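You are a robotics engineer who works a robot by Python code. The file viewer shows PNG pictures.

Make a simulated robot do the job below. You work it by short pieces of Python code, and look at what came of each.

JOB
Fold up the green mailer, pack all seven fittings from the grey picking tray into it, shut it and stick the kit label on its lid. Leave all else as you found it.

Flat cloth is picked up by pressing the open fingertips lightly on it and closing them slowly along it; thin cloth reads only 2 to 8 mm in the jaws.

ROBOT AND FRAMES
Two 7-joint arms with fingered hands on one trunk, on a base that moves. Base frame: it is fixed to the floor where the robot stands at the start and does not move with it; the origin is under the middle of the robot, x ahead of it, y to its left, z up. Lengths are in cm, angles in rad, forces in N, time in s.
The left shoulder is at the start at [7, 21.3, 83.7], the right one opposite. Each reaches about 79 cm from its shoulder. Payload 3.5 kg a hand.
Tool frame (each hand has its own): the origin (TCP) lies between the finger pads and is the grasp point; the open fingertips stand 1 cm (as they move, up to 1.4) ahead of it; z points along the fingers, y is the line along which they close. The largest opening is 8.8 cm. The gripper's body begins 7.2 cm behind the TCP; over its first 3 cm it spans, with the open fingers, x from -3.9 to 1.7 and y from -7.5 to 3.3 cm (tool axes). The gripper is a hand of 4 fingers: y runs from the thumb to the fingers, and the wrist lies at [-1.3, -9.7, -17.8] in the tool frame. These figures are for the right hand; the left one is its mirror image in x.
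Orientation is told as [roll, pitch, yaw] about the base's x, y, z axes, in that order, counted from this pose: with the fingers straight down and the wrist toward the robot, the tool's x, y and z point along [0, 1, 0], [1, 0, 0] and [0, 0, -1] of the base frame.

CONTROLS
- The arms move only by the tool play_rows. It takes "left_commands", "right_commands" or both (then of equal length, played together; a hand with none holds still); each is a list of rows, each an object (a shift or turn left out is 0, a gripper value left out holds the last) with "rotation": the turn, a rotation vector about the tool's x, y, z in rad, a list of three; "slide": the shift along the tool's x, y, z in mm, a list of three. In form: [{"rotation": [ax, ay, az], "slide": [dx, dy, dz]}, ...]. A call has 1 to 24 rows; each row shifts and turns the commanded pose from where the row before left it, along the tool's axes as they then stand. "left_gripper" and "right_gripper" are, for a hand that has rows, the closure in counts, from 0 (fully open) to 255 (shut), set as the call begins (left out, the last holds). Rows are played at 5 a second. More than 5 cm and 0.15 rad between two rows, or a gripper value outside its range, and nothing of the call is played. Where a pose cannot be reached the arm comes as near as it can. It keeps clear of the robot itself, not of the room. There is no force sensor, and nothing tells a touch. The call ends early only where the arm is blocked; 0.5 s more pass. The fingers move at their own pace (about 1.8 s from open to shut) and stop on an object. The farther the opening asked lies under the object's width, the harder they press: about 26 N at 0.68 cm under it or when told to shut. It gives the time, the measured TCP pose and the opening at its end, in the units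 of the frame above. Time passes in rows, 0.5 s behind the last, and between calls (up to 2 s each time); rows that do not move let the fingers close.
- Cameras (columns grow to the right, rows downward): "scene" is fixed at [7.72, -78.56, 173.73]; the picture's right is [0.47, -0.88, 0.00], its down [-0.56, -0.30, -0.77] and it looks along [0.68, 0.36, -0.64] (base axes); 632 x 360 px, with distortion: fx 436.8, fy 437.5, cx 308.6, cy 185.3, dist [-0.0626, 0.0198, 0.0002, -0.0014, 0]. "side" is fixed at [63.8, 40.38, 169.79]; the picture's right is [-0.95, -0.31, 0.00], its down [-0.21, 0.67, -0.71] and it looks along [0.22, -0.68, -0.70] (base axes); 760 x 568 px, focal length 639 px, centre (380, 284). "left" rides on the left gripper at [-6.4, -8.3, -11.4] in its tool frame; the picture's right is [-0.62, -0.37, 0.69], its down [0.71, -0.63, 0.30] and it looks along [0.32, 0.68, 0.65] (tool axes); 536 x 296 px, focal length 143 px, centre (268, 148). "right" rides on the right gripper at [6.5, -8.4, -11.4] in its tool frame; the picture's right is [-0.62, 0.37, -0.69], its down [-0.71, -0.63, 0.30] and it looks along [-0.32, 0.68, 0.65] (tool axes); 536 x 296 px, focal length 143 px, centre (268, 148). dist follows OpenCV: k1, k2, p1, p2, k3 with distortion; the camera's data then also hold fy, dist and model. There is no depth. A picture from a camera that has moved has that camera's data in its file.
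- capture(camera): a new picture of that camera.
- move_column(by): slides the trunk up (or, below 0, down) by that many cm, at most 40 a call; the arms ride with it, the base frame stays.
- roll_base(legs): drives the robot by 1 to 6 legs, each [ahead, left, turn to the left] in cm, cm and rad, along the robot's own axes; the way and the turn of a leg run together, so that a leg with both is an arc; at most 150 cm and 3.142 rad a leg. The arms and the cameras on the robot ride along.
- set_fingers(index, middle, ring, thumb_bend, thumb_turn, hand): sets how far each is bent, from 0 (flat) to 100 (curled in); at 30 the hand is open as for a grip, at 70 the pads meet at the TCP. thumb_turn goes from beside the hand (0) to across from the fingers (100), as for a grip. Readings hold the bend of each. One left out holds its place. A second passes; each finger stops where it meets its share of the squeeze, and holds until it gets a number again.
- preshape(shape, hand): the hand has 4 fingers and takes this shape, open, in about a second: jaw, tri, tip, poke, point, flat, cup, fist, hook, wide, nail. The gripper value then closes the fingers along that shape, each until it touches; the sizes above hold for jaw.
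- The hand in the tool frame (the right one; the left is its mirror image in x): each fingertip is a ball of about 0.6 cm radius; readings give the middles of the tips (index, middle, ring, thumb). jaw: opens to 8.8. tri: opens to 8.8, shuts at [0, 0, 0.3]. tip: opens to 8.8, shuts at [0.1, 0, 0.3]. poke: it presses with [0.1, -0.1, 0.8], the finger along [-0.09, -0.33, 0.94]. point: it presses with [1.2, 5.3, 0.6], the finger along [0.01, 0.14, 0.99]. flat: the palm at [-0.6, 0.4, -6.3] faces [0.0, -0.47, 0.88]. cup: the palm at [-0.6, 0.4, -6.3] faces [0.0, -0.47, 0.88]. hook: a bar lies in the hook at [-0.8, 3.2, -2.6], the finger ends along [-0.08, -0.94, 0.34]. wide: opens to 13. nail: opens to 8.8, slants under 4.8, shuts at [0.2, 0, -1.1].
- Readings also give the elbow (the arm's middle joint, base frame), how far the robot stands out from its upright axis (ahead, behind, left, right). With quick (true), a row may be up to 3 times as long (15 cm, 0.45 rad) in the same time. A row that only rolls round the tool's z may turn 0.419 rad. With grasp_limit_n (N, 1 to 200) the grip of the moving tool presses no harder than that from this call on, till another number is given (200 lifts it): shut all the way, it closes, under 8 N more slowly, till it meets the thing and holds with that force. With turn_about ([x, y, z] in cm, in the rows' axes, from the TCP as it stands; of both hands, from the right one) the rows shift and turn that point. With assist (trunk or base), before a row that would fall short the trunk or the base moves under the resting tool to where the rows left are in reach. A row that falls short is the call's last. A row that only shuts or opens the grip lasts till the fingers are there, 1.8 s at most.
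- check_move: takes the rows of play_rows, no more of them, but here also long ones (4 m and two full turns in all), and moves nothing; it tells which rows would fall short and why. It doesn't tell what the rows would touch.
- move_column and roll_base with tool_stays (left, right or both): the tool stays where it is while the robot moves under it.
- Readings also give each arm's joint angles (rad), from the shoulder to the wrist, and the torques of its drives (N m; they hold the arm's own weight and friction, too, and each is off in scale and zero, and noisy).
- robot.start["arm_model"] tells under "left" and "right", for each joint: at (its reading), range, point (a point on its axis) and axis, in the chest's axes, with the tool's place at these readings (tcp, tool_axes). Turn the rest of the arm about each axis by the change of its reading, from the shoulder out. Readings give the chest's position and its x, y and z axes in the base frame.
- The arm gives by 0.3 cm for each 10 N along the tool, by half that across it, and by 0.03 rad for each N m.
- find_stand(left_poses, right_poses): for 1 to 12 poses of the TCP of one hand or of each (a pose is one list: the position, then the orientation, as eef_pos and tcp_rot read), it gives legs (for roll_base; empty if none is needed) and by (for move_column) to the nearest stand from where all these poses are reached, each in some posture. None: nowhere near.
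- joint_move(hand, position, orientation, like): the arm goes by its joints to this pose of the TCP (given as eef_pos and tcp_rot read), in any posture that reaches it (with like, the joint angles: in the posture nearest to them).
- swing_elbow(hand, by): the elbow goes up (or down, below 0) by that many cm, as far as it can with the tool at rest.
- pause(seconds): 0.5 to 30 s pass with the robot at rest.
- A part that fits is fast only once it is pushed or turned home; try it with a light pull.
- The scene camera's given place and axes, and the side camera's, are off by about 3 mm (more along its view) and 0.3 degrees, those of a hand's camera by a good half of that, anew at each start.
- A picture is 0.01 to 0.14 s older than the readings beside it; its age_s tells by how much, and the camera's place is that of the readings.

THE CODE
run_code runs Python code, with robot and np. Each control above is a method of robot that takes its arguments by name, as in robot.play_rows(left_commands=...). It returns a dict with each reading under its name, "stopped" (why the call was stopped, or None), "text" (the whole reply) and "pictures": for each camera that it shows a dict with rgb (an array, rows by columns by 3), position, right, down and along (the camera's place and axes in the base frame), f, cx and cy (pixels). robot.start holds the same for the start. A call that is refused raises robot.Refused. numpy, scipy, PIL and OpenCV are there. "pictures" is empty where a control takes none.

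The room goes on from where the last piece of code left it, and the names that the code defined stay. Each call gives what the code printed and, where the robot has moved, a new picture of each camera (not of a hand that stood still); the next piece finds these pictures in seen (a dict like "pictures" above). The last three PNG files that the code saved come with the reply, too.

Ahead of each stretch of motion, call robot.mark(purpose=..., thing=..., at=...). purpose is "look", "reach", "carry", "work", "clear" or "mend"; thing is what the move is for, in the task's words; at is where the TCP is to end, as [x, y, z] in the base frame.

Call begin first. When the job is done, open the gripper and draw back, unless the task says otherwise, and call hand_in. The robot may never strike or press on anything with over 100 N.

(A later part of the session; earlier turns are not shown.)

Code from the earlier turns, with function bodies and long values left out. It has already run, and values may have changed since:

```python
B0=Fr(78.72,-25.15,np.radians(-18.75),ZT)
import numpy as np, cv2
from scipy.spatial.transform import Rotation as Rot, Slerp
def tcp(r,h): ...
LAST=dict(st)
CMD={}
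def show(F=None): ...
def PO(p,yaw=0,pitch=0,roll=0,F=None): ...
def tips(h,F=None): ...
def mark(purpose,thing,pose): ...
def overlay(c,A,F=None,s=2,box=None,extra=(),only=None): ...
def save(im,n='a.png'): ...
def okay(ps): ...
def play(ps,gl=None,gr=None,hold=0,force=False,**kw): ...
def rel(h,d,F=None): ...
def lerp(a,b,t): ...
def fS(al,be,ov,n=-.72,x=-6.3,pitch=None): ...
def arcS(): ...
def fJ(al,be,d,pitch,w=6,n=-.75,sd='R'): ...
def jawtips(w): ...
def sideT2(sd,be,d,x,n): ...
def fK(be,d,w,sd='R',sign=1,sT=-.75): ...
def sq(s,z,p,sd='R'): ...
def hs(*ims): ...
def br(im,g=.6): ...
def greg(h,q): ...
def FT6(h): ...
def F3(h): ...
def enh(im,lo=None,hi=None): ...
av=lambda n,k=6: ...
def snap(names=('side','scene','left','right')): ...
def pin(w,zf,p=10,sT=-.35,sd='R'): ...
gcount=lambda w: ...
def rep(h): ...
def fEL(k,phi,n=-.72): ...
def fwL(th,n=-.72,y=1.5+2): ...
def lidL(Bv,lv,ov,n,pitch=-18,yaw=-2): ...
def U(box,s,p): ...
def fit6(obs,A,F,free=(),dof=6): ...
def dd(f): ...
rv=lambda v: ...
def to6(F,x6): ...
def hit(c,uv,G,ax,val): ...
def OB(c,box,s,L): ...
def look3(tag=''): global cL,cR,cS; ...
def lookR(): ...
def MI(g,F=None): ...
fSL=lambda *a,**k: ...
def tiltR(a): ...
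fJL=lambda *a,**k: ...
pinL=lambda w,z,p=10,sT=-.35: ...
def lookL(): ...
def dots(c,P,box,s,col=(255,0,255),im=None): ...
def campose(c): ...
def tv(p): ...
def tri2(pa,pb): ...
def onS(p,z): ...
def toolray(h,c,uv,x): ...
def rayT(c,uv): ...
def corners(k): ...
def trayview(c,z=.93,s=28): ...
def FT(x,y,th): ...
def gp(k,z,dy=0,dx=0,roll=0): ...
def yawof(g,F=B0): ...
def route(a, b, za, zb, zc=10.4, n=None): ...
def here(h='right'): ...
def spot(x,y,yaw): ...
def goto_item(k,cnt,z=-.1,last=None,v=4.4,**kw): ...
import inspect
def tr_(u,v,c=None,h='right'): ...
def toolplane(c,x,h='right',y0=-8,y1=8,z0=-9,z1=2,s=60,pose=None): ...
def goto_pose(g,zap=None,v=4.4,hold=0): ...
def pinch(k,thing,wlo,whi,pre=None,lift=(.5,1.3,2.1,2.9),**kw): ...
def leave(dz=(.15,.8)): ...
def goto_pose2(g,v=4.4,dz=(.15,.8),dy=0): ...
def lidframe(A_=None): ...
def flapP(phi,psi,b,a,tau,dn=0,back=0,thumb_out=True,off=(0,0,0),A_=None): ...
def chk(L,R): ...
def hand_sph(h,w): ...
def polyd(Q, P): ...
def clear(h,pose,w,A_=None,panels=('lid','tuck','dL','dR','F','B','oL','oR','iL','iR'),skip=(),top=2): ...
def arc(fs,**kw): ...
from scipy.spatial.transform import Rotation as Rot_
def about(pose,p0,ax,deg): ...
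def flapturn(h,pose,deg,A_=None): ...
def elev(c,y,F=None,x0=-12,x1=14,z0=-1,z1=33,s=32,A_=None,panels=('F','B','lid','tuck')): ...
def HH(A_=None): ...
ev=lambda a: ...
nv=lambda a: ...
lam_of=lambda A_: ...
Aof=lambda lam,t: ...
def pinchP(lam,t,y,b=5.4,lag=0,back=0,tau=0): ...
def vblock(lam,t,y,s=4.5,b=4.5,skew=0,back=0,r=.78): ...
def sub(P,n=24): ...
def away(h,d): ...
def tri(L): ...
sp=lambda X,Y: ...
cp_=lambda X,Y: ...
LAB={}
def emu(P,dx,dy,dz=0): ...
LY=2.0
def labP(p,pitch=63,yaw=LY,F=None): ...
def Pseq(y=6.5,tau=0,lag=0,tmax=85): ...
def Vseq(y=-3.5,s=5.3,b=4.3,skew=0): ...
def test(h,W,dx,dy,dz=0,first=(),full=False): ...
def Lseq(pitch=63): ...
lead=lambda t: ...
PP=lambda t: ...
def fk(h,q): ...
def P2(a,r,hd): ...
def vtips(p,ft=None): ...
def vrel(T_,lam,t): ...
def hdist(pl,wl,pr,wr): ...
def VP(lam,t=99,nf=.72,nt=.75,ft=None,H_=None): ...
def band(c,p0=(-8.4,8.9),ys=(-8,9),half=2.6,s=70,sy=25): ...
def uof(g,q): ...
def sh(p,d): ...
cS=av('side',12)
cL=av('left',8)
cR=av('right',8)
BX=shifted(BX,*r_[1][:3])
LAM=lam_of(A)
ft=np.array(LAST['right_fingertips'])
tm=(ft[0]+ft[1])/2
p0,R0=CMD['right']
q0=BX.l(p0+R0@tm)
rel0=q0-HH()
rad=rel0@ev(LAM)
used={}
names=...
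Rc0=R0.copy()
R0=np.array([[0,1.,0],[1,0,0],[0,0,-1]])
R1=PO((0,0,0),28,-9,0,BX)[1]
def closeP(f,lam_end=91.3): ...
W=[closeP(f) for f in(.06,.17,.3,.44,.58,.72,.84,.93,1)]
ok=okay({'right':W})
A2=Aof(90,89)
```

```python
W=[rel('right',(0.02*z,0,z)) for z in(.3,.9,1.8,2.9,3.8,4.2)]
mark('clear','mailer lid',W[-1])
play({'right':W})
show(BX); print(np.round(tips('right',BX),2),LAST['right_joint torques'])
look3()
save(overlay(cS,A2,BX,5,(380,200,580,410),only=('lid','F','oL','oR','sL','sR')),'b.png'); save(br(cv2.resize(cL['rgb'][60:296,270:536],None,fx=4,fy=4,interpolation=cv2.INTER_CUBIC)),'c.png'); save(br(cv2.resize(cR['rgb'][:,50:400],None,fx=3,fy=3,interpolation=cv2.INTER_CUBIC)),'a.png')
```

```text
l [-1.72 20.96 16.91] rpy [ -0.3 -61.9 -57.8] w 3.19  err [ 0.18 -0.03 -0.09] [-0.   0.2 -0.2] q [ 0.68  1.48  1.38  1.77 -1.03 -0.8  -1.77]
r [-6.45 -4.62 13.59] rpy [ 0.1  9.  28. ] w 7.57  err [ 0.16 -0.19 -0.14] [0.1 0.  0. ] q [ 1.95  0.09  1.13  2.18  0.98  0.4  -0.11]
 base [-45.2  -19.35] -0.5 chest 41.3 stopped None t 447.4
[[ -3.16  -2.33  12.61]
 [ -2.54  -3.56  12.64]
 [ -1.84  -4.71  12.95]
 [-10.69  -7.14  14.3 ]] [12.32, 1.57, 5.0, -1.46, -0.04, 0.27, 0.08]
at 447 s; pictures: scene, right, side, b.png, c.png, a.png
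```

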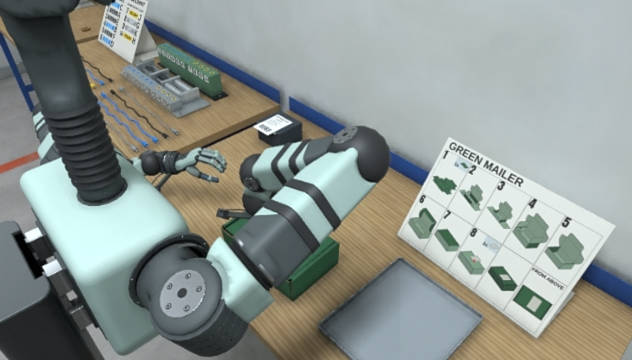

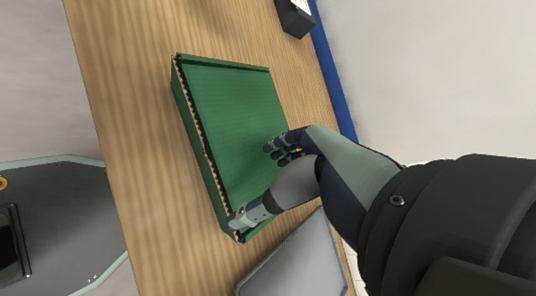

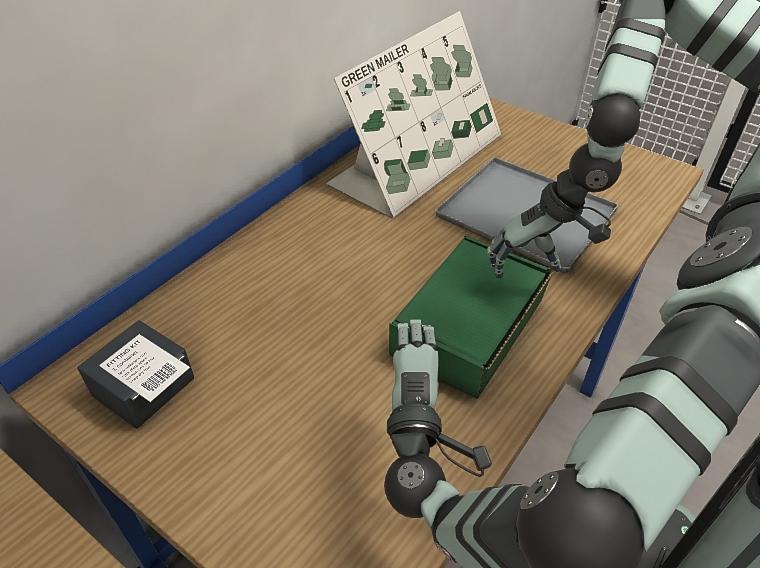

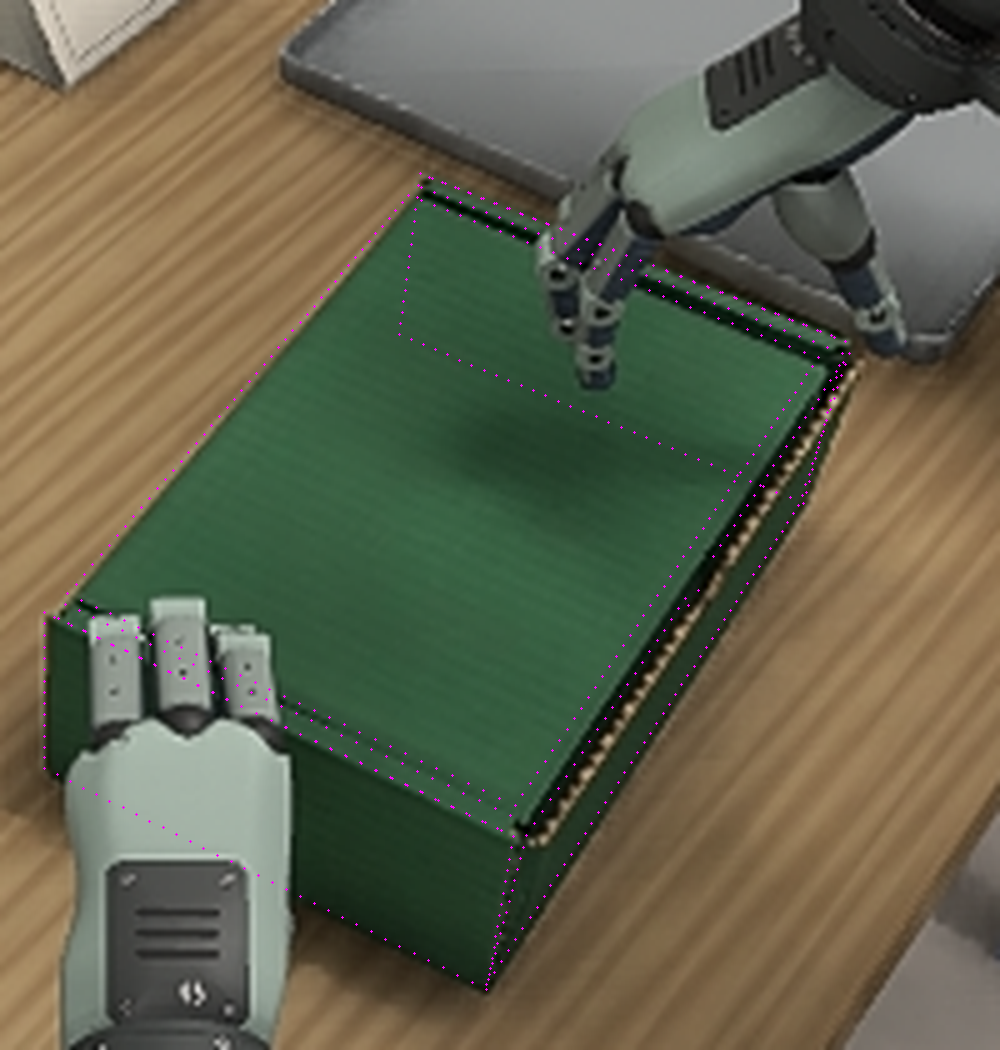

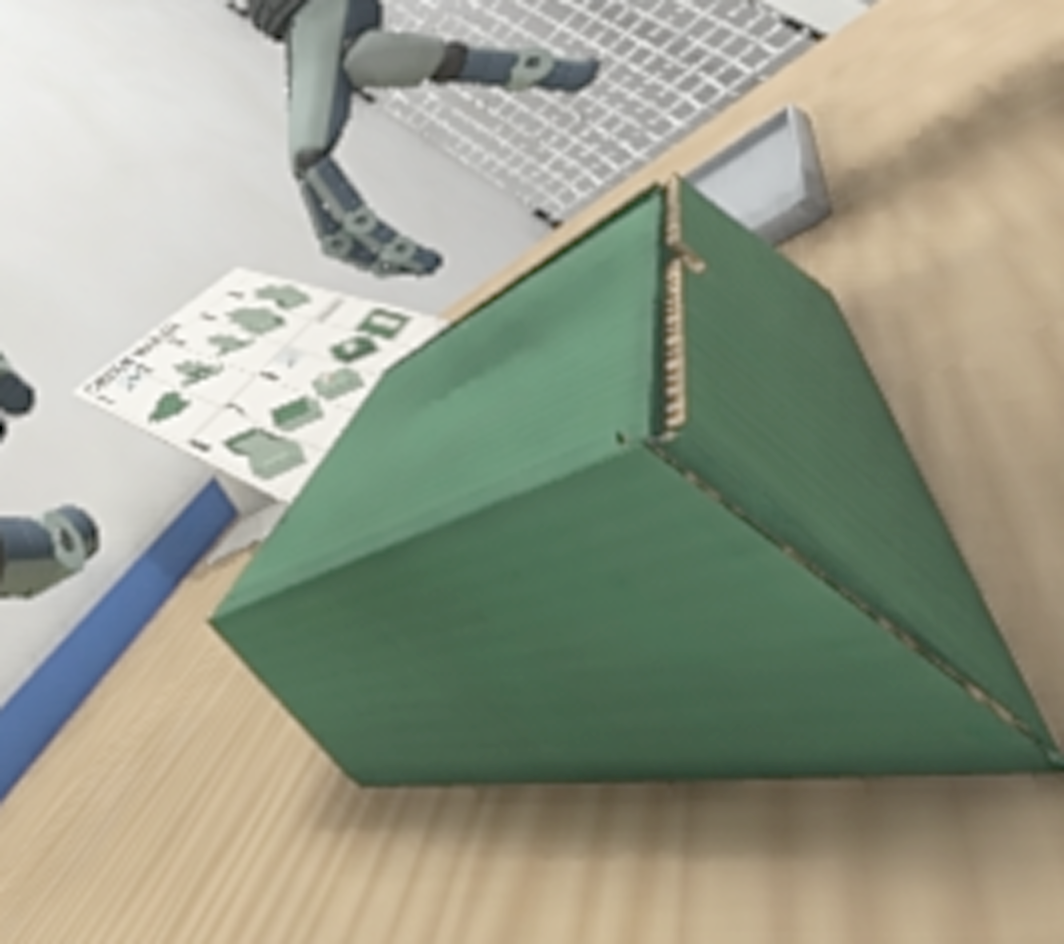

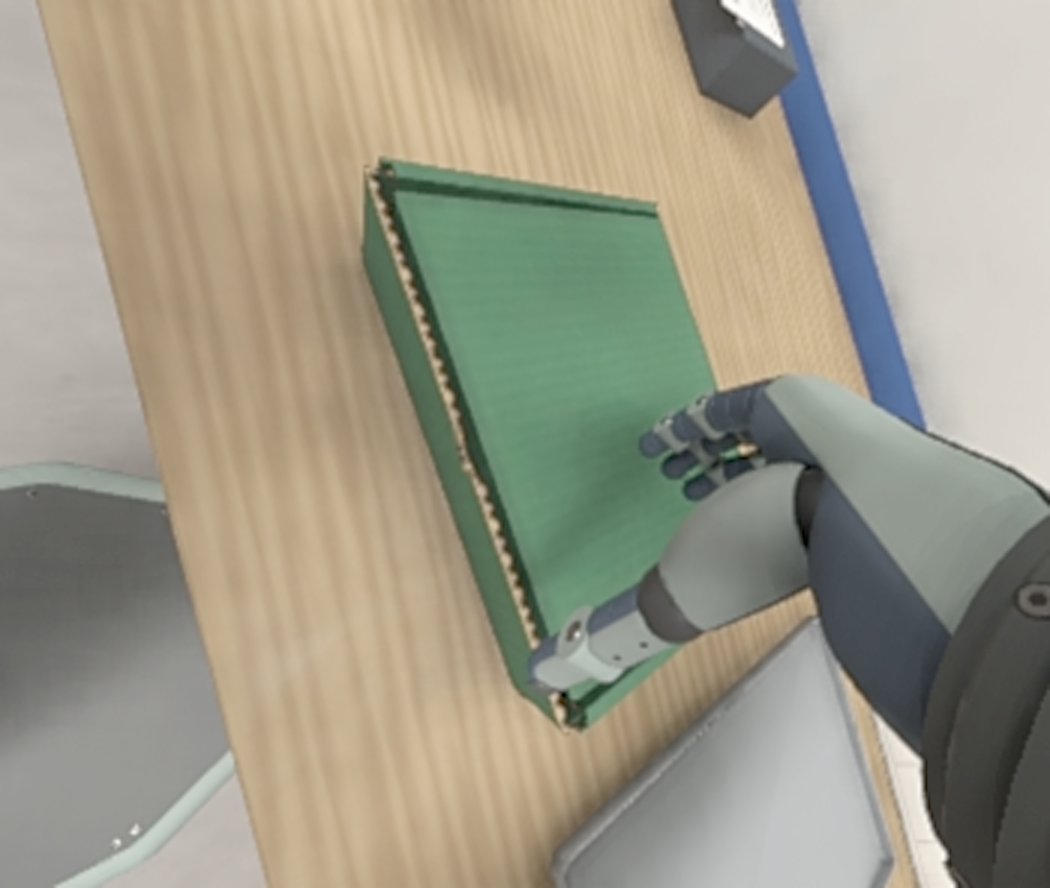

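```python
import inspect
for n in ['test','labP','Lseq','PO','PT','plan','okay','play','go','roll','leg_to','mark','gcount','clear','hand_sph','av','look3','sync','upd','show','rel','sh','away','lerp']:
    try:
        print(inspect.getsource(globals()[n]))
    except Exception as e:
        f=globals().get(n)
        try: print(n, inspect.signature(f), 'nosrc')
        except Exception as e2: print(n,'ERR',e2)
show(B0)
print(LAB)
c1=robot.capture(camera='side'); c2=robot.capture(camera='scene')
save(c1['pictures']['side']['rgb'],'a_side.png'); save(c2['pictures']['scene']['rgb'],'a_scene.png')
```

```text
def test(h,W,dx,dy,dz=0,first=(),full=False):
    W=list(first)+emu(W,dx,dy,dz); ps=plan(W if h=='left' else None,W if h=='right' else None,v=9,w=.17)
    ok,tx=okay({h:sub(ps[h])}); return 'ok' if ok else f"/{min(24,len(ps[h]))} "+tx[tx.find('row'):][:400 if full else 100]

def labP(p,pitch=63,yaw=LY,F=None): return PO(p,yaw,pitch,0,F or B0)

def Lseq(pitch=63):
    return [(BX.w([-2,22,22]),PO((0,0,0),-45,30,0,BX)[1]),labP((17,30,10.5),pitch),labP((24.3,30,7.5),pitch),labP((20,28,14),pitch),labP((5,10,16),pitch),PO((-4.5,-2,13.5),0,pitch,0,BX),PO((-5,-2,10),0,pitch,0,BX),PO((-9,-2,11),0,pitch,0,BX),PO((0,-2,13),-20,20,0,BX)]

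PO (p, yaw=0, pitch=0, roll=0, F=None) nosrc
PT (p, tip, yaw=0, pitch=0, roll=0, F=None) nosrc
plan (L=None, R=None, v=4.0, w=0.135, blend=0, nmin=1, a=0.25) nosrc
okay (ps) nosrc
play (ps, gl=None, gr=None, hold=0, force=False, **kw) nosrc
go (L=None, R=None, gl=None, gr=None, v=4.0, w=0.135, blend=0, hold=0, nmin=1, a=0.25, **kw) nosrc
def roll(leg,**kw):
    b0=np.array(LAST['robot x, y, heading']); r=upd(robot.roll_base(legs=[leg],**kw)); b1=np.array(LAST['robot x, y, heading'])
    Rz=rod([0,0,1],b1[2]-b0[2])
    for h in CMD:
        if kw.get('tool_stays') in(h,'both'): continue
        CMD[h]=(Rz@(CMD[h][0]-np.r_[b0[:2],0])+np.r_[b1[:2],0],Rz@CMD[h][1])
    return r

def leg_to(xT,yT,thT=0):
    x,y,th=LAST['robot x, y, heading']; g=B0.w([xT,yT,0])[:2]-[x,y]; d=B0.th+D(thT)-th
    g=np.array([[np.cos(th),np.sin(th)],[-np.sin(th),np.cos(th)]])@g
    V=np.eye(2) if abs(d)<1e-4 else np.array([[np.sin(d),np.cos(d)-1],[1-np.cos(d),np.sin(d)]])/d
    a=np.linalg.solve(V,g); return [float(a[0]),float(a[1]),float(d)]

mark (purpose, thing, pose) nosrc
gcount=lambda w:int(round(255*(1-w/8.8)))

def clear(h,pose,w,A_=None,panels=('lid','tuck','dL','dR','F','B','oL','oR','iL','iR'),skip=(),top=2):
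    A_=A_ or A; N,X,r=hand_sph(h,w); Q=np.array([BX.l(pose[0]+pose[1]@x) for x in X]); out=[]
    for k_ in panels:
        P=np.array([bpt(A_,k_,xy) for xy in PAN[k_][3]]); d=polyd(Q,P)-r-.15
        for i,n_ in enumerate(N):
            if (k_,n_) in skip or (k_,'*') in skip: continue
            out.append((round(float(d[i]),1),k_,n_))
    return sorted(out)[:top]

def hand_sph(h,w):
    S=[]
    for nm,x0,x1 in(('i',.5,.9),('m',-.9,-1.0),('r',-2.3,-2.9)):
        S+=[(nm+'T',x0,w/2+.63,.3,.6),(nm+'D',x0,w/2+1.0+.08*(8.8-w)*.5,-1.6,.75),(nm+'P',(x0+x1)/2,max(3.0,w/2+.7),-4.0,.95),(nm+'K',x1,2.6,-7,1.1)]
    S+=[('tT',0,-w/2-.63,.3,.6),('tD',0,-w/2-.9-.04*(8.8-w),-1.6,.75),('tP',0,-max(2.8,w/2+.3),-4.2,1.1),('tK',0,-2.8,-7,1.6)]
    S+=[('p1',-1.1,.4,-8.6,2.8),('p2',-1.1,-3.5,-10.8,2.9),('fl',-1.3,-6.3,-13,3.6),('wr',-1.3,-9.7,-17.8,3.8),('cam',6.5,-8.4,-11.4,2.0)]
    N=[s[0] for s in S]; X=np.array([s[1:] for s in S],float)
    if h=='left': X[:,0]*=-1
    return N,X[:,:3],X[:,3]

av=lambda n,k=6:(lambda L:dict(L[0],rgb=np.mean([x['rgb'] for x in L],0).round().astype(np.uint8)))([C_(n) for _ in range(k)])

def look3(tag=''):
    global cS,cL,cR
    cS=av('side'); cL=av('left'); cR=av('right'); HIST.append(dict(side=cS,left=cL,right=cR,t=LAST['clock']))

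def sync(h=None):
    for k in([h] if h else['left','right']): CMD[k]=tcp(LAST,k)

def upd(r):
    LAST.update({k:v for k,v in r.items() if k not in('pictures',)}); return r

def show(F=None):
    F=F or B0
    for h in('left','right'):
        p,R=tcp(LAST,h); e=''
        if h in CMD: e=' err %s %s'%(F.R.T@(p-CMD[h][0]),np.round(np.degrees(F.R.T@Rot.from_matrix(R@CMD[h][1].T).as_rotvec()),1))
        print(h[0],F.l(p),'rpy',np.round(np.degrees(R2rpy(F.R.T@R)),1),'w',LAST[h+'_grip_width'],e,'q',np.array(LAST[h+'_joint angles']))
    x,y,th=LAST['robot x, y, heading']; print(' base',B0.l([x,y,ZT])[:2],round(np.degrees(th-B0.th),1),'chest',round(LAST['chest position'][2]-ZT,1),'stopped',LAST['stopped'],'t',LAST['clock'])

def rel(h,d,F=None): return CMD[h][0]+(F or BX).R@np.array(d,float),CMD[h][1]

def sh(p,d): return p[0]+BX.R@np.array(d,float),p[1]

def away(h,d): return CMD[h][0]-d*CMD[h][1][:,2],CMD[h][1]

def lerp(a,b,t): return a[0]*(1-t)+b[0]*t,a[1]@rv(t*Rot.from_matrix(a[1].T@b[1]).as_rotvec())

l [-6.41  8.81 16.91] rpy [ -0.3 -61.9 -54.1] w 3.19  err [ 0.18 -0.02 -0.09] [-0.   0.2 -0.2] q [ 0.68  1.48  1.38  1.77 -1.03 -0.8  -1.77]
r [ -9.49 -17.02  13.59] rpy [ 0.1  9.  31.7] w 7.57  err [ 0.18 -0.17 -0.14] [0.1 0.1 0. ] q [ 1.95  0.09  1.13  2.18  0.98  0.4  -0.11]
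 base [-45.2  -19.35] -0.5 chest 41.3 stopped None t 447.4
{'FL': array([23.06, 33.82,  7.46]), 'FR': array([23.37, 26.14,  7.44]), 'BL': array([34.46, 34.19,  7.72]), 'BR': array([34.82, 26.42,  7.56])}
at 447 s; pictures: a_side.png, a_scene.png
```

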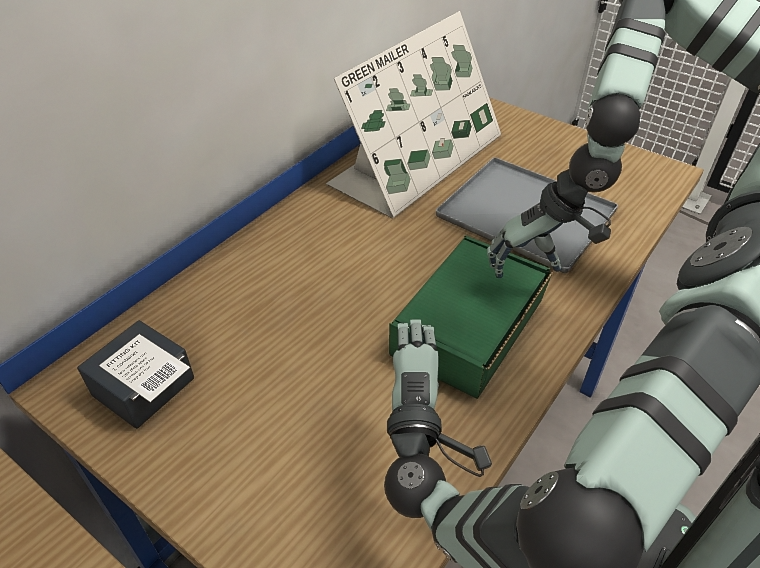

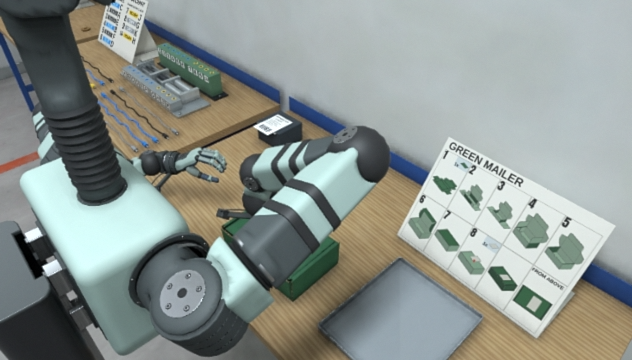

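```python
import cv2
from PIL import Image
cS=av('side',10); cC=av('scene',10)
im=cC['rgb'][215:335,480:615]; save(cv2.resize(im,None,fx=7,fy=7,interpolation=cv2.INTER_CUBIC),'a1.png')
im=cS['rgb'][305:440,65:210]; save(cv2.resize(im,None,fx=6,fy=6,interpolation=cv2.INTER_CUBIC),'a2.png')
im=cS['rgb'][75:175,405:505]; save(cv2.resize(im,None,fx=8,fy=8,interpolation=cv2.INTER_CUBIC),'a3.png')
print(robot.start['arm_model'])
print({k:v for k,v in LAST.items() if k!='text'})
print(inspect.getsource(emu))
print(LY)
```

```text
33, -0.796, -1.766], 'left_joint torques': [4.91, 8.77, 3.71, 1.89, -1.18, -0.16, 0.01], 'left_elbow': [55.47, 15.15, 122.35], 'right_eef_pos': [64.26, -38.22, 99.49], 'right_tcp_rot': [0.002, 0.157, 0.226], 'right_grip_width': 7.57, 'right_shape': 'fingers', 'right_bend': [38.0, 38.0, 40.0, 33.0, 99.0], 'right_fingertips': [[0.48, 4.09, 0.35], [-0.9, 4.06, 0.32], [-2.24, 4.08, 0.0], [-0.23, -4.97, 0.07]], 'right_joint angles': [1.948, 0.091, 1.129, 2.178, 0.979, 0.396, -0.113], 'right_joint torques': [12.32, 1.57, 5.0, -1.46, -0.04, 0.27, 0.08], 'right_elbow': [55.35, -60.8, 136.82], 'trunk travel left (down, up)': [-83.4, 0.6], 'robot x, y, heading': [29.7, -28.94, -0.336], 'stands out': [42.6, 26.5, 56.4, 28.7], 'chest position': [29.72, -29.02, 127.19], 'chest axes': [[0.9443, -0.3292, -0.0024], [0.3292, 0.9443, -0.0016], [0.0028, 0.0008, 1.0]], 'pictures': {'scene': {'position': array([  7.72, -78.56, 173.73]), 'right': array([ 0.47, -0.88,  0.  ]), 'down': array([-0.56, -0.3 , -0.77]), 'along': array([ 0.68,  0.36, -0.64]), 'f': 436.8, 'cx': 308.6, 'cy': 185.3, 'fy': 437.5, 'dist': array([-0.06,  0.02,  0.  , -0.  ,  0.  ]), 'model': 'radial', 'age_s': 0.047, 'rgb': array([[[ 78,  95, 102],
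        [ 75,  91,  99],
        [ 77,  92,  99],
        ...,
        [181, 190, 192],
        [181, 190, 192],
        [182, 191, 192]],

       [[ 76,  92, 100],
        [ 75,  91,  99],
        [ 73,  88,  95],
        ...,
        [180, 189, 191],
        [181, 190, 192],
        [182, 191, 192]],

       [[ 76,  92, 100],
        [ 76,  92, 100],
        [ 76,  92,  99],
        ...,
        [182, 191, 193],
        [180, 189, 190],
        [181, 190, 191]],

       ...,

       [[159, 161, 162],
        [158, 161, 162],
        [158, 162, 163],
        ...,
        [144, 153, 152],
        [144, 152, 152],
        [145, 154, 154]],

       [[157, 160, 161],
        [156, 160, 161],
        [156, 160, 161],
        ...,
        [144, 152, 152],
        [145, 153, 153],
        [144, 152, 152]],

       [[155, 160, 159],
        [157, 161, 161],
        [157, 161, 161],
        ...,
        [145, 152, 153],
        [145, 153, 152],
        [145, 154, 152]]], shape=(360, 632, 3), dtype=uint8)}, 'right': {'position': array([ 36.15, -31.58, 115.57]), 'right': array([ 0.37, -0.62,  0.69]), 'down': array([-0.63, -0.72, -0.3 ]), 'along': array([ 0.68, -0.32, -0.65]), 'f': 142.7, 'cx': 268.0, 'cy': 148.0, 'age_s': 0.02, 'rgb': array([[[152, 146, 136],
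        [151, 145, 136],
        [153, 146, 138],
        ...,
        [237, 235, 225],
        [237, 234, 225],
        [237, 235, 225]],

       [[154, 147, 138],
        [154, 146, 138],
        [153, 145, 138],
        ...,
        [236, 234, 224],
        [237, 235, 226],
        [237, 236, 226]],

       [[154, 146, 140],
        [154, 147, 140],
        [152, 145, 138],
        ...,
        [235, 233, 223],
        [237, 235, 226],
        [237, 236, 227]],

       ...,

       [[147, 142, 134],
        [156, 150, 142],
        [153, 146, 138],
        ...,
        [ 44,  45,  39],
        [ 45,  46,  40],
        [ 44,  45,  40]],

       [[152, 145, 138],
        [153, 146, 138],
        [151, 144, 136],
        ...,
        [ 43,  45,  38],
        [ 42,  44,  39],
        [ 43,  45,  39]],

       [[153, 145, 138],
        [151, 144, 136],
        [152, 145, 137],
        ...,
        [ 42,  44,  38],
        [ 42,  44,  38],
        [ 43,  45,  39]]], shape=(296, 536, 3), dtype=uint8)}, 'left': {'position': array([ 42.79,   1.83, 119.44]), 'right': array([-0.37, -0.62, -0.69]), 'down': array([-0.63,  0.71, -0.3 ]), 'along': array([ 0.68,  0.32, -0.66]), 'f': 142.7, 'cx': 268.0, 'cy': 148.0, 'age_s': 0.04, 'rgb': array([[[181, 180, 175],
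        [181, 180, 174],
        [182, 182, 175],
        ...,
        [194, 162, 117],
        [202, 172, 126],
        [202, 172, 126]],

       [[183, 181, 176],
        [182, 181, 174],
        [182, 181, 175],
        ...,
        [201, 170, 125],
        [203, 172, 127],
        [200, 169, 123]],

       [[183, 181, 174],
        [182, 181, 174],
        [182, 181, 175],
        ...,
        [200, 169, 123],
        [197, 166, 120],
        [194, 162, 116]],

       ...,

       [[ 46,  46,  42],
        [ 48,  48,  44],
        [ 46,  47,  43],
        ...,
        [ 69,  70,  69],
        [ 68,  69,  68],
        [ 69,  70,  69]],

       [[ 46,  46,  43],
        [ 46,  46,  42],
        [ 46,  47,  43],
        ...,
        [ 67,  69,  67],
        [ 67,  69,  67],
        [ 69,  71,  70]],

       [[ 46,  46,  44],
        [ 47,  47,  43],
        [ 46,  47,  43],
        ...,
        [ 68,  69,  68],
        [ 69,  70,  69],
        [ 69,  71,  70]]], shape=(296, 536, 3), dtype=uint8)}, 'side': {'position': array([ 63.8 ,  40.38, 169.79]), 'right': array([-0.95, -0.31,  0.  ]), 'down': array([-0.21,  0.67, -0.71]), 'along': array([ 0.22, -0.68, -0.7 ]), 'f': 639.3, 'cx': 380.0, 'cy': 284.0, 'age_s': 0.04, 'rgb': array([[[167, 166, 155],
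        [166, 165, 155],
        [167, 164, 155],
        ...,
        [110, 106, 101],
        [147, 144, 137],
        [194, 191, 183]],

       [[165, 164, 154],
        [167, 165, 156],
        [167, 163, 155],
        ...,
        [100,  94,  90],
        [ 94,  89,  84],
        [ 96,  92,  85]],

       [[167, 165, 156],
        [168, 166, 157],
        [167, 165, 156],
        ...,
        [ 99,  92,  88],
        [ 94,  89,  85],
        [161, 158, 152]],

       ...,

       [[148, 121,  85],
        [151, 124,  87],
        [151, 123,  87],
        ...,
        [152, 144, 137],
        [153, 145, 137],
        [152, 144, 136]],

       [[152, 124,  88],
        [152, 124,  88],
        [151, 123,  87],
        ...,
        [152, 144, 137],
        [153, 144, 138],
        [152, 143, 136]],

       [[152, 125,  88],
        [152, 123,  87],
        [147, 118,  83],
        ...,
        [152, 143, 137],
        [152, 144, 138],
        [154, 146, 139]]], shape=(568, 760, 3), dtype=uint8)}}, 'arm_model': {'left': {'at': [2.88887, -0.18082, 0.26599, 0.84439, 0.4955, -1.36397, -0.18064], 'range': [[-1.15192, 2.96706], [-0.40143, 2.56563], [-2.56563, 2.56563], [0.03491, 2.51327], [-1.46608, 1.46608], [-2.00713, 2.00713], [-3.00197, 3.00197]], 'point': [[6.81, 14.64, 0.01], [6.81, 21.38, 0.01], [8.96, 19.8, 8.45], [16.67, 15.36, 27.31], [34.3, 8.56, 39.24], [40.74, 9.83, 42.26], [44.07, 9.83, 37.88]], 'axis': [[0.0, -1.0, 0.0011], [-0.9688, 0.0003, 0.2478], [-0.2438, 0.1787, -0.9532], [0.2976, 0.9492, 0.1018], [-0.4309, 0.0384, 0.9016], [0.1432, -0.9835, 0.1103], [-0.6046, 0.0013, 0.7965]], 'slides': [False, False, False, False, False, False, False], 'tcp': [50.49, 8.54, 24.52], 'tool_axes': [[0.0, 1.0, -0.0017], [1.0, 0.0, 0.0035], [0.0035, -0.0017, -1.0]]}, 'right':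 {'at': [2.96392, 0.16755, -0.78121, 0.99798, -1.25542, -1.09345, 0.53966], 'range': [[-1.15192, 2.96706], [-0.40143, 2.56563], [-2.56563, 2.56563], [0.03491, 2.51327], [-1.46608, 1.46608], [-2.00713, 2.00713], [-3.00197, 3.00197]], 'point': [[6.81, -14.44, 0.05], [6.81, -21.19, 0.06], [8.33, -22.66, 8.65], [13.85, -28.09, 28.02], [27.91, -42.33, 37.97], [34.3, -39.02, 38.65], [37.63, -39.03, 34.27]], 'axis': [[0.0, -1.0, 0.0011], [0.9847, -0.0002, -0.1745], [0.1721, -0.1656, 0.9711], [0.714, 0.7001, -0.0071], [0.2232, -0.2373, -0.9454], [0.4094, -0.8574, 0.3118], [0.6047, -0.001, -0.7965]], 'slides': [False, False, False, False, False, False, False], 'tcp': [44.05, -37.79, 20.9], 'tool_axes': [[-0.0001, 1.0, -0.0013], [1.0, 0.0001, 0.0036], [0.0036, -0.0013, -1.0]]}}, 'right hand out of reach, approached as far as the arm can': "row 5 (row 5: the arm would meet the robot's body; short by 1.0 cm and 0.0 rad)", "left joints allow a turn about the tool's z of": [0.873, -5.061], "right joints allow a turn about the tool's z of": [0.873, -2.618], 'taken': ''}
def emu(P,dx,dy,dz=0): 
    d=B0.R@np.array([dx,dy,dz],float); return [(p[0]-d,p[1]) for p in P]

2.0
at 447 s; pictures: a1.png, a2.png, a3.png
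```

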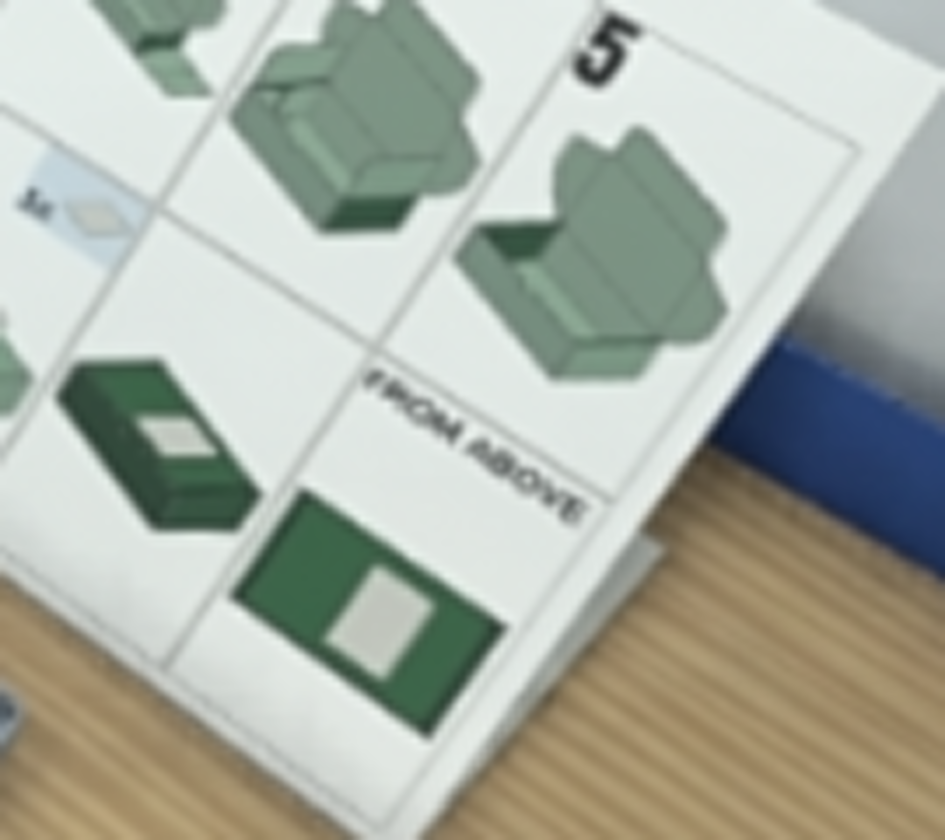

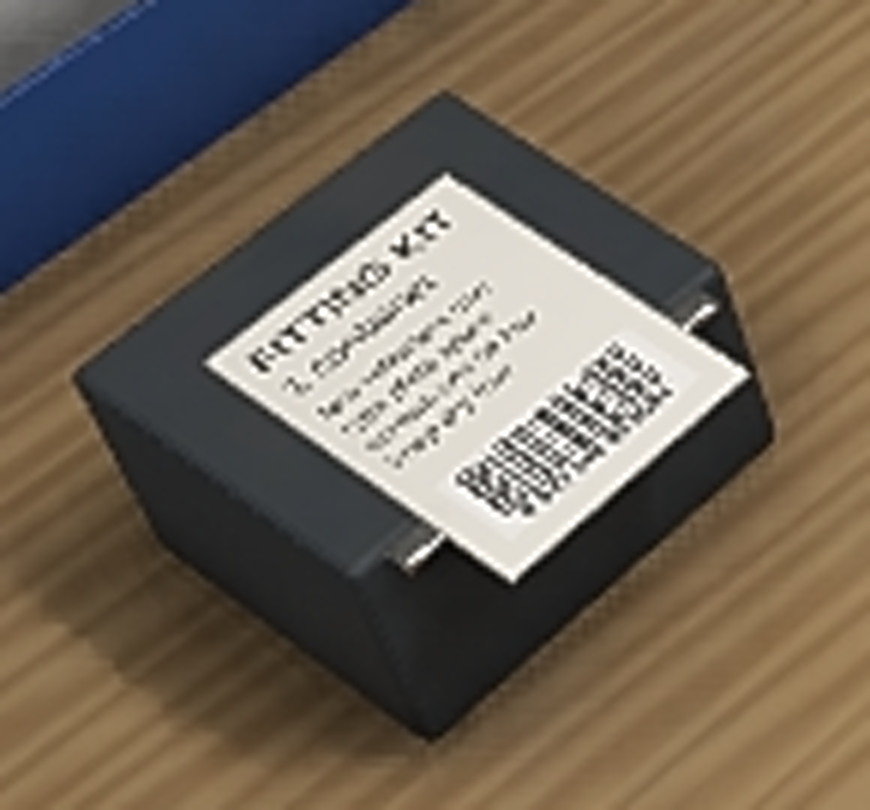

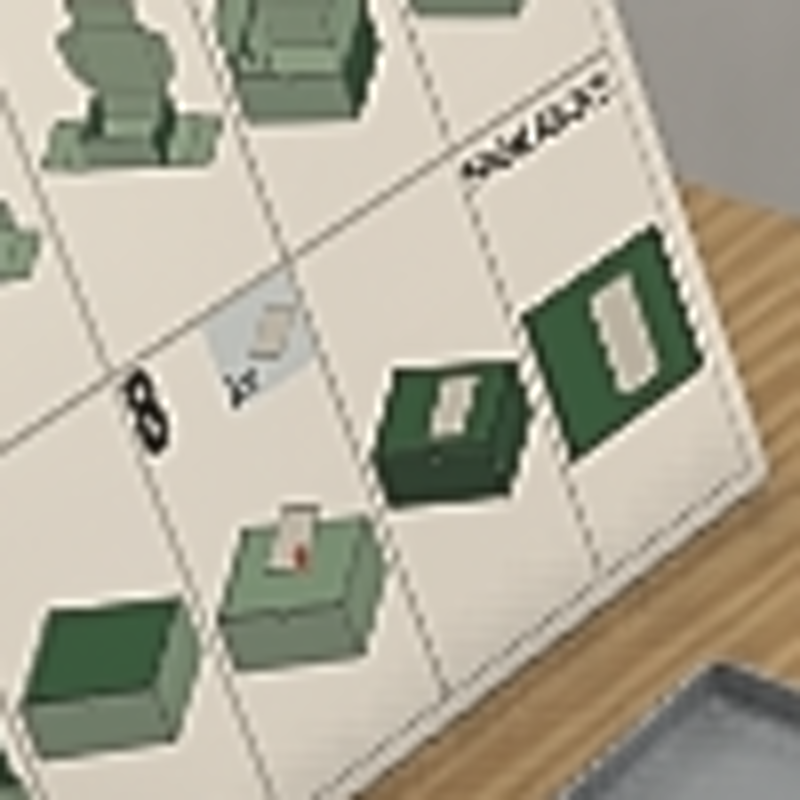

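```python
from scipy.optimize import least_squares
AM=robot.start['arm_model']
def fk_(h,q,full=False):
    m=AM[h]; Rr=np.eye(3); t=np.zeros(3); pts=[]
    for i in range(7):
        a=np.array(m['axis'][i]); a=a/np.linalg.norm(a); p=np.array(m['point'][i]); pts.append(Rr@p+t)
        Ri=Rot.from_rotvec(a*(q[i]-m['at'][i])).as_matrix(); t=Rr@(p-Ri@p)+t; Rr=Rr@Ri
    P=Rr@np.array(m['tcp'])+t; RR=Rr@np.array(m['tool_axes']).T
    return (P,RR,pts) if full else (P,RR)
def chestF(): return np.array(LAST['chest position']),np.array(LAST['chest axes']).T
cp_,cR_=chestF()
for h in('left','right'):
    P,RR=fk_(h,LAST[h+'_joint angles']); p,R_=tcp(LAST,h); print(h,cp_+cR_@P-p,np.degrees(Rot.from_matrix((cR_@RR).T@R_).magnitude()))
def ik_(h,pose,q0,d=(0,0,0),wq=.02):
    cp,cR=chestF(); cp=cp+B0.R@np.array(d,float); P=cR.T@(pose[0]-cp); RR=cR.T@pose[1]; lo,hi=np.array(AM[h]['range']).T
    q0=np.clip(q0,lo+.03,hi-.03)
    def f(q):
        p,R_=fk_(h,q); return np.r_[p-P,20*Rot.from_matrix(R_@RR.T).as_rotvec(),wq*(q-q0)*10]
    s=least_squares(f,q0,bounds=(lo+.02,hi-.02)); return s.x,np.linalg.norm(s.fun[:6])
def up_(p,yaw=0,tilt=0,F=None,roll=0):
    F=F or B0; R_=np.array([[0,0,1],[-1,0,0],[0,-1,0]],float)   # x=(0,-1,0) y=(0,0,-1) z=(1,0,0)
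    return F.w(p),F.R@Rot.from_euler('ZYX',[yaw,tilt,roll],degrees=True).as_matrix()@R_
rng=np.random.default_rng(0)
def allik(h,pose,d=(0,0,0),n=14):
    lo,hi=np.array(AM[h]['range']).T; out=[]
    for k in range(n):
        q,e=ik_(h,pose,rng.uniform(lo,hi),d,wq=.002)
        if e<.15:
            cp,cR=chestF(); el=B0.l(cp+cR@fk_(h,q,True)[2][3])+d; out.append((np.round(q,2),np.round(el)))
    return out
for nm,ps in [('pick up',up_((24.3,30,7.5),2,8)),('place up',up_((-4.3,-2,10.5),0,20,BX))]:
    print(nm)
    for o in allik('left',ps): print('  ',o)
```

```text
left [-0.17  0.07  0.05] 0.09754770087191268
right [-0.14  0.15  0.15] 0.261683389378439
pick up
   (array([ 0.82,  0.37, -2.55,  0.62,  0.38,  0.8 , -0.33]), array([-17.,  14.,  25.]))
   (array([0.98, 0.67, 2.55, 0.45, 0.65, 0.19, 0.76]), array([-17.,  19.,  30.]))
   (array([ 1.42,  0.45, -0.45,  0.51, -0.58,  0.02, -2.98]), array([-13.,  16.,  35.]))
   (array([ 1.45,  0.7 ,  0.57,  0.68, -0.08, -0.22,  2.32]), array([-15.,  20.,  36.]))
   (array([ 1.22,  0.79,  1.46,  0.62,  0.36, -0.15,  1.61]), array([-17.,  21.,  33.]))
   (array([0.98, 0.67, 2.55, 0.45, 0.65, 0.19, 0.76]), array([-17.,  19.,  30.]))
   (array([ 1.38,  0.41, -0.71,  0.46, -0.64,  0.14, -2.73]), array([-13.,  15.,  34.]))
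   (array([ 1.42,  0.45, -0.45,  0.51, -0.58,  0.02, -2.98]), array([-13.,  16.,  35.]))
   (array([ 1.39,  0.75,  0.87,  0.68,  0.09, -0.22,  2.07]), array([-16.,  20.,  35.]))
   (array([ 1.44,  0.71,  0.62,  0.68, -0.05, -0.22,  2.28]), array([-15.,  20.,  36.]))
   (array([ 1.35,  0.77,  1.02,  0.67,  0.16, -0.21,  1.95]), array([-16.,  20.,  35.]))
place up
   (array([ 1.76, -0.19,  0.98,  2.24,  1.45,  0.57, -2.14]), array([-10.,  -6.,  45.]))
   (array([ 1.99, -0.38,  0.81,  2.26,  1.11,  0.5 , -2.08]), array([-13., -11.,  50.]))
   (array([ 0.92,  0.42,  1.31,  2.27, -0.77,  1.92,  1.13]), array([-16.,  11.,  24.]))
   (array([ 0.9 ,  0.43,  1.34,  2.28, -0.73,  1.92,  1.14]), array([-17.,  11.,  23.]))
   (array([0.28, 0.34, 2.13, 2.29, 0.3 , 1.89, 1.39]), array([-29.,   9.,  14.]))
   (array([ 0.48,  0.43,  1.87,  2.29, -0.06,  1.89,  1.3 ]), array([-24.,  12.,  17.]))
   (array([ 1.21,  0.26,  0.93,  2.25, -1.28,  1.98,  1.03]), array([-11.,   7.,  29.]))
   (array([ 0.66,  0.46,  1.64,  2.29, -0.35,  1.9 ,  1.23]), array([-21.,  12.,  19.]))
   (array([ 1.24,  0.24,  0.9 ,  2.25, -1.32,  1.99,  1.02]), array([-11.,   6.,  30.]))
at 447 s; pictures: none, as the robot has not moved
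```

```python
def wpose(h,q):
    cp,cR=chestF(); P,RR=fk_(h,q); return cp+cR@P,cR@RR
qL=np.array(LAST['left_joint angles'])
pre=up_((18.5,30,8.0),2,5)
qpre,e=ik_('left',pre,np.array([1.0,.8,1.5,.9,.36,-.15,1.5]),wq=.002); print(qpre,e)
path=[wpose('left',qL+(qpre-qL)*t) for t in np.linspace(0,1,11)]
cp_,cR_=chestF()
for t,p in zip(np.linspace(0,1,11),path):
    N,X,r=hand_sph('left',4); Q=np.array([B0.l(p[0]+p[1]@x) for x in X]); i=np.argmin(Q[:,2]-r)
    print(round(t,1),B0.l(p[0]),'z',B0.R.T@p[1][:,2],'y',B0.R.T@p[1][:,1],'low',N[i],round(Q[i,2]-r[i],1))
print('total rot',sum(Rot.from_matrix(a[1].T@b[1]).magnitude() for a,b in zip(path,path[1:])),'direct',Rot.from_matrix(path[0][1].T@path[-1][1]).magnitude())
def rows_of(h,W):
    cur=CMD[h]; out=[]
    for p in W:
        out.append(dict(slide=list(map(float,cur[1].T@(p[0]-cur[0])*10)),rotation=list(map(float,Rot.from_matrix(cur[1].T@p[1]).as_rotvec())))); cur=p
    return out
for yw in (0,-15):
  W=path[1:-1]+[up_((18.5,30,8.0),2+yw,5),up_((24.3,30,7.5),2+yw,5),up_((21,30,11),2+yw,12),up_((12,22,15),2+yw,15),up_((3,7,16),2+yw,15),up_((-4.3,-2,14),yw,16,BX),up_((-4.3,-2,10.6),yw,16,BX),up_((-9,-2,11),yw,16,BX),up_((-10,10,16),yw,16,BX)]
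  r=robot.check_move(left_commands=rows_of('left',W)); print(yw,len(W),r['text'][:900])
```

```text
[1.09 1.1  1.6  1.14 0.28 0.08 1.59] 1.910051589133094e-05
0.0 [-6.6   8.82 16.96] z [ 0.51 -0.72 -0.47] y [ 0.27 -0.38  0.88] low cam 12.9
0.1 [-4.11  9.22 15.23] z [ 0.36 -0.78 -0.51] y [ 0.57 -0.24  0.78] low wr 12.4
0.2 [-1.35  9.91 13.91] z [ 0.25 -0.84 -0.47] y [ 0.81 -0.08  0.58] low tT 11.6
0.3 [ 1.7  10.96 12.88] z [ 0.21 -0.9  -0.39] y [0.95 0.09 0.31] low rT 11.0
0.4 [ 4.99 12.43 12.04] z [ 0.24 -0.93 -0.27] y [ 0.97  0.25 -0.  ] low rT 9.1
0.5 [ 8.34 14.39 11.28] z [ 0.35 -0.92 -0.16] y [ 0.87  0.38 -0.3 ] low rP 7.6
0.6 [11.56 16.87 10.55] z [ 0.51 -0.86 -0.07] y [ 0.69  0.46 -0.57] low rP 6.0
0.7 [14.38 19.82  9.82] z [ 0.69 -0.72 -0.02] y [ 0.45  0.45 -0.77] low rP 5.0
0.8 [16.59 23.12  9.11] z [ 0.86 -0.52 -0.  ] y [ 0.21  0.36 -0.91] low rP 4.4
0.9 [17.99 26.59  8.49] z [ 0.97 -0.26 -0.03] y [ 0.02  0.2  -0.98] low rP 4.2
1.0 [18.51 30.    8.  ] z [ 1.    0.03 -0.09] y [-0.09 -0.   -1.  ] low rD 4.2
total rot 3.7052339964113186 direct 2.874392391563811
0 18 left hand would fall short: row 15, 16, 17, 18 (row 15: joint 5, 7 at its end (1 is at the shoulder); short by 19.1 cm and 0.035 rad; no clear posture reaches the last pose from here; it does with the base -10.0 cm ahead and 0.0 to the left; with assist the robot looks for a place from which the rows are in reach)
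left fingertips at the last pose, as now bent (base frame): [[64.5, -22.7, 99.8], [64.1, -24.1, 99.8], [63.5, -25.4, 99.9], [65.4, -23.5, 104.0]]
-15 18 left hand would fall short: row 15, 16, 17, 18 (row 15: joint 7 at its end (1 is at the shoulder); short by 11.6 cm and 0.017 rad; the last pose is in reach with the trunk moved by -40.0 cm; with assist the robot looks for a place from which the rows are in reach)
left fingertips at the last pose, as now bent (base frame): [[64.6, -22.7, 99.8], [63.9, -23.9, 99.8], [63.0, -25.0, 99.9], [65.3, -23.7, 104.0]]
at 447 s; pictures: scene, side
```

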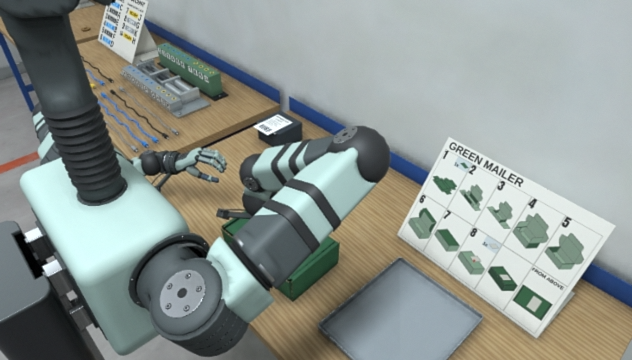

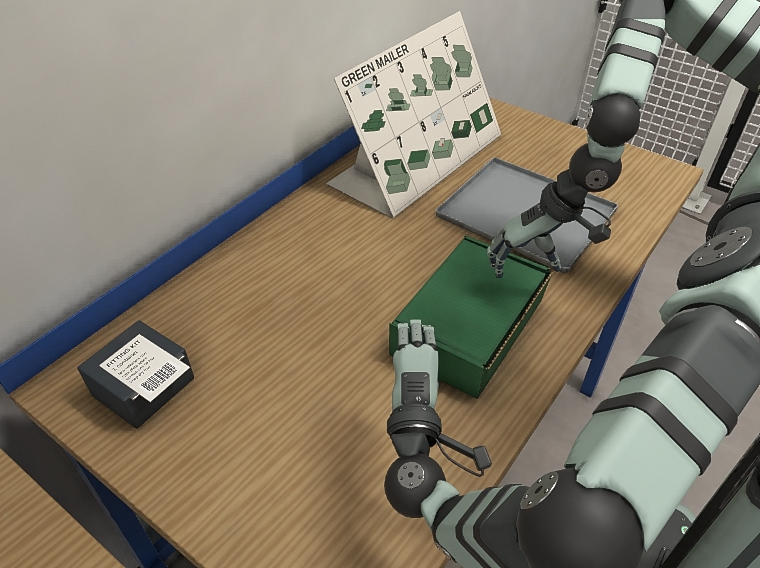

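```python
def chk(W,h='left',n=260):
    r=robot.check_move(**{h+'_commands':rows_of(h,W)}); t=r['text'].split('\n')[0]; return t[:n]
A0=[path[3],path[6],path[8],up_((18.5,30,8.0),2,5),up_((24.3,30,7.5),2,5),up_((21,30,11),2,12)]
def tail(tilt=16,yw=0): return [up_((-4.3,-2,13.5),yw,tilt,BX),up_((-4.3,-2,10.6),yw,tilt,BX),up_((-8,-2,11),yw,tilt,BX)]
print('pick',chk(A0))
for nm,mid in [('yawR',[up_((12,20,15),-30,15),up_((2,3,16),-45,15),up_((-4.3,-2,14),-40,16,BX),up_((-4.3,-2,14),-20,16,BX)]),
               ('flat',[up_((12,20,15),-20,0),up_((2,3,16),-30,0),up_((-4.3,-2,14),-30,0,BX),up_((-4.3,-2,14),-10,5,BX)]),
               ('roll',[up_((12,20,15),-20,10,roll=30),up_((2,3,16),-30,10,roll=40),up_((-4.3,-2,14),-20,10,BX,roll=40),up_((-4.3,-2,14),0,16,BX,roll=30)])]:
    print(nm,chk(A0+mid+tail()))
mid=[up_((12,22,15),2,15),up_((3,7,16),2,15)]
for d in [(-6,0,0),(-10,0,0),(-14,0,0),(-6,-6,0),(-10,-6,0),(-6,-12,0),(-10,-12,0),(0,-12,0),(0,-18,0),(-10,0,-8),(-6,0,-8)]:
    print(d,chk(A0+emu(mid[:1],*(np.array(d)*.5))+emu(mid[1:]+tail(),*d),n=150))
```

```text
pick every row is in reach
yawR left hand would fall short: row 10, 11, 12, 13 (row 10: joint 4, 5, 7 at its end (1 is at the shoulder); short by 0.1 cm and 0.262 rad; the last pose is in reach with the trunk moved by -35.0 cm; with assist the robot looks for a place from which the rows are 
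flat left hand would fall short: row 9, 10, 11, 12, 13 (row 9: the arm would meet the robot's body; short by 1.0 cm and 0.0 rad; the last pose is in reach with the trunk moved by -35.0 cm; with assist the robot looks for a place from which the rows are in reach)
roll left hand would fall short: row 9, 10, 11, 12, 13 (row 9: joint 6 at its end (1 is at the shoulder); short by 1.9 cm and 0.017 rad; the last pose is in reach with the trunk moved by -35.0 cm; with assist the robot looks for a place from which the rows are in r
(-6, 0, 0) left hand would fall short: row 9, 10, 11 (row 9: joint 5, 7 at its end (1 is at the shoulder); short by 14.1 cm and 0.035 rad; the last pose is in re
(-10, 0, 0) left hand would fall short: row 9, 10, 11 (row 9: joint 5, 7 at its end (1 is at the shoulder); short by 10.1 cm and 0.017 rad; the last pose is in re
(-14, 0, 0) left hand would fall short: row 9, 10, 11 (row 9: joint 5, 7 at its end (1 is at the shoulder); short by 5.3 cm and 0.0 rad; the last pose is in reach
(-6, -6, 0) left hand would fall short: row 9, 10, 11 (row 9: joint 5, 7 at its end (1 is at the shoulder); short by 9.7 cm and 0.017 rad; the last pose is in rea
(-10, -6, 0) left hand would fall short: row 9, 10, 11 (row 9: joint 5, 7 at its end (1 is at the shoulder); short by 6.1 cm and 0.0 rad; another posture of the ar
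(-6, -12, 0) left hand would fall short: row 9, 10, 11 (row 9: joint 5, 7 at its end (1 is at the shoulder); short by 5.3 cm and 0.0 rad; another posture of the ar
(-10, -12, 0) left hand would fall short: row 9, 11 (row 9: joint 5, 7 at its end (1 is at the shoulder); short by 2.1 cm and 0.0 rad; another posture of the arm re
(0, -12, 0) left hand would fall short: row 9, 10, 11 (row 9: joint 4, 5, 7 at its end (1 is at the shoulder); short by 8.9 cm and 0.017 rad; the last pose is in 
(0, -18, 0) left hand would fall short: row 9, 10, 11 (row 9: joint 4 at its end (1 is at the shoulder); short by 6.1 cm and 0.0 rad; the last pose is in reach wi
(-10, 0, -8) left hand would fall short: row 9, 10, 11 (row 9: joint 5, 7 at its end (1 is at the shoulder); short by 13.2 cm and 0.017 rad; the last pose is in re
(-6, 0, -8) left hand would fall short: row 9, 10, 11 (row 9: joint 5, 7 at its end (1 is at the shoulder); short by 16.8 cm and 0.017 rad; the last pose is in re
at 447 s; pictures: scene, side
```

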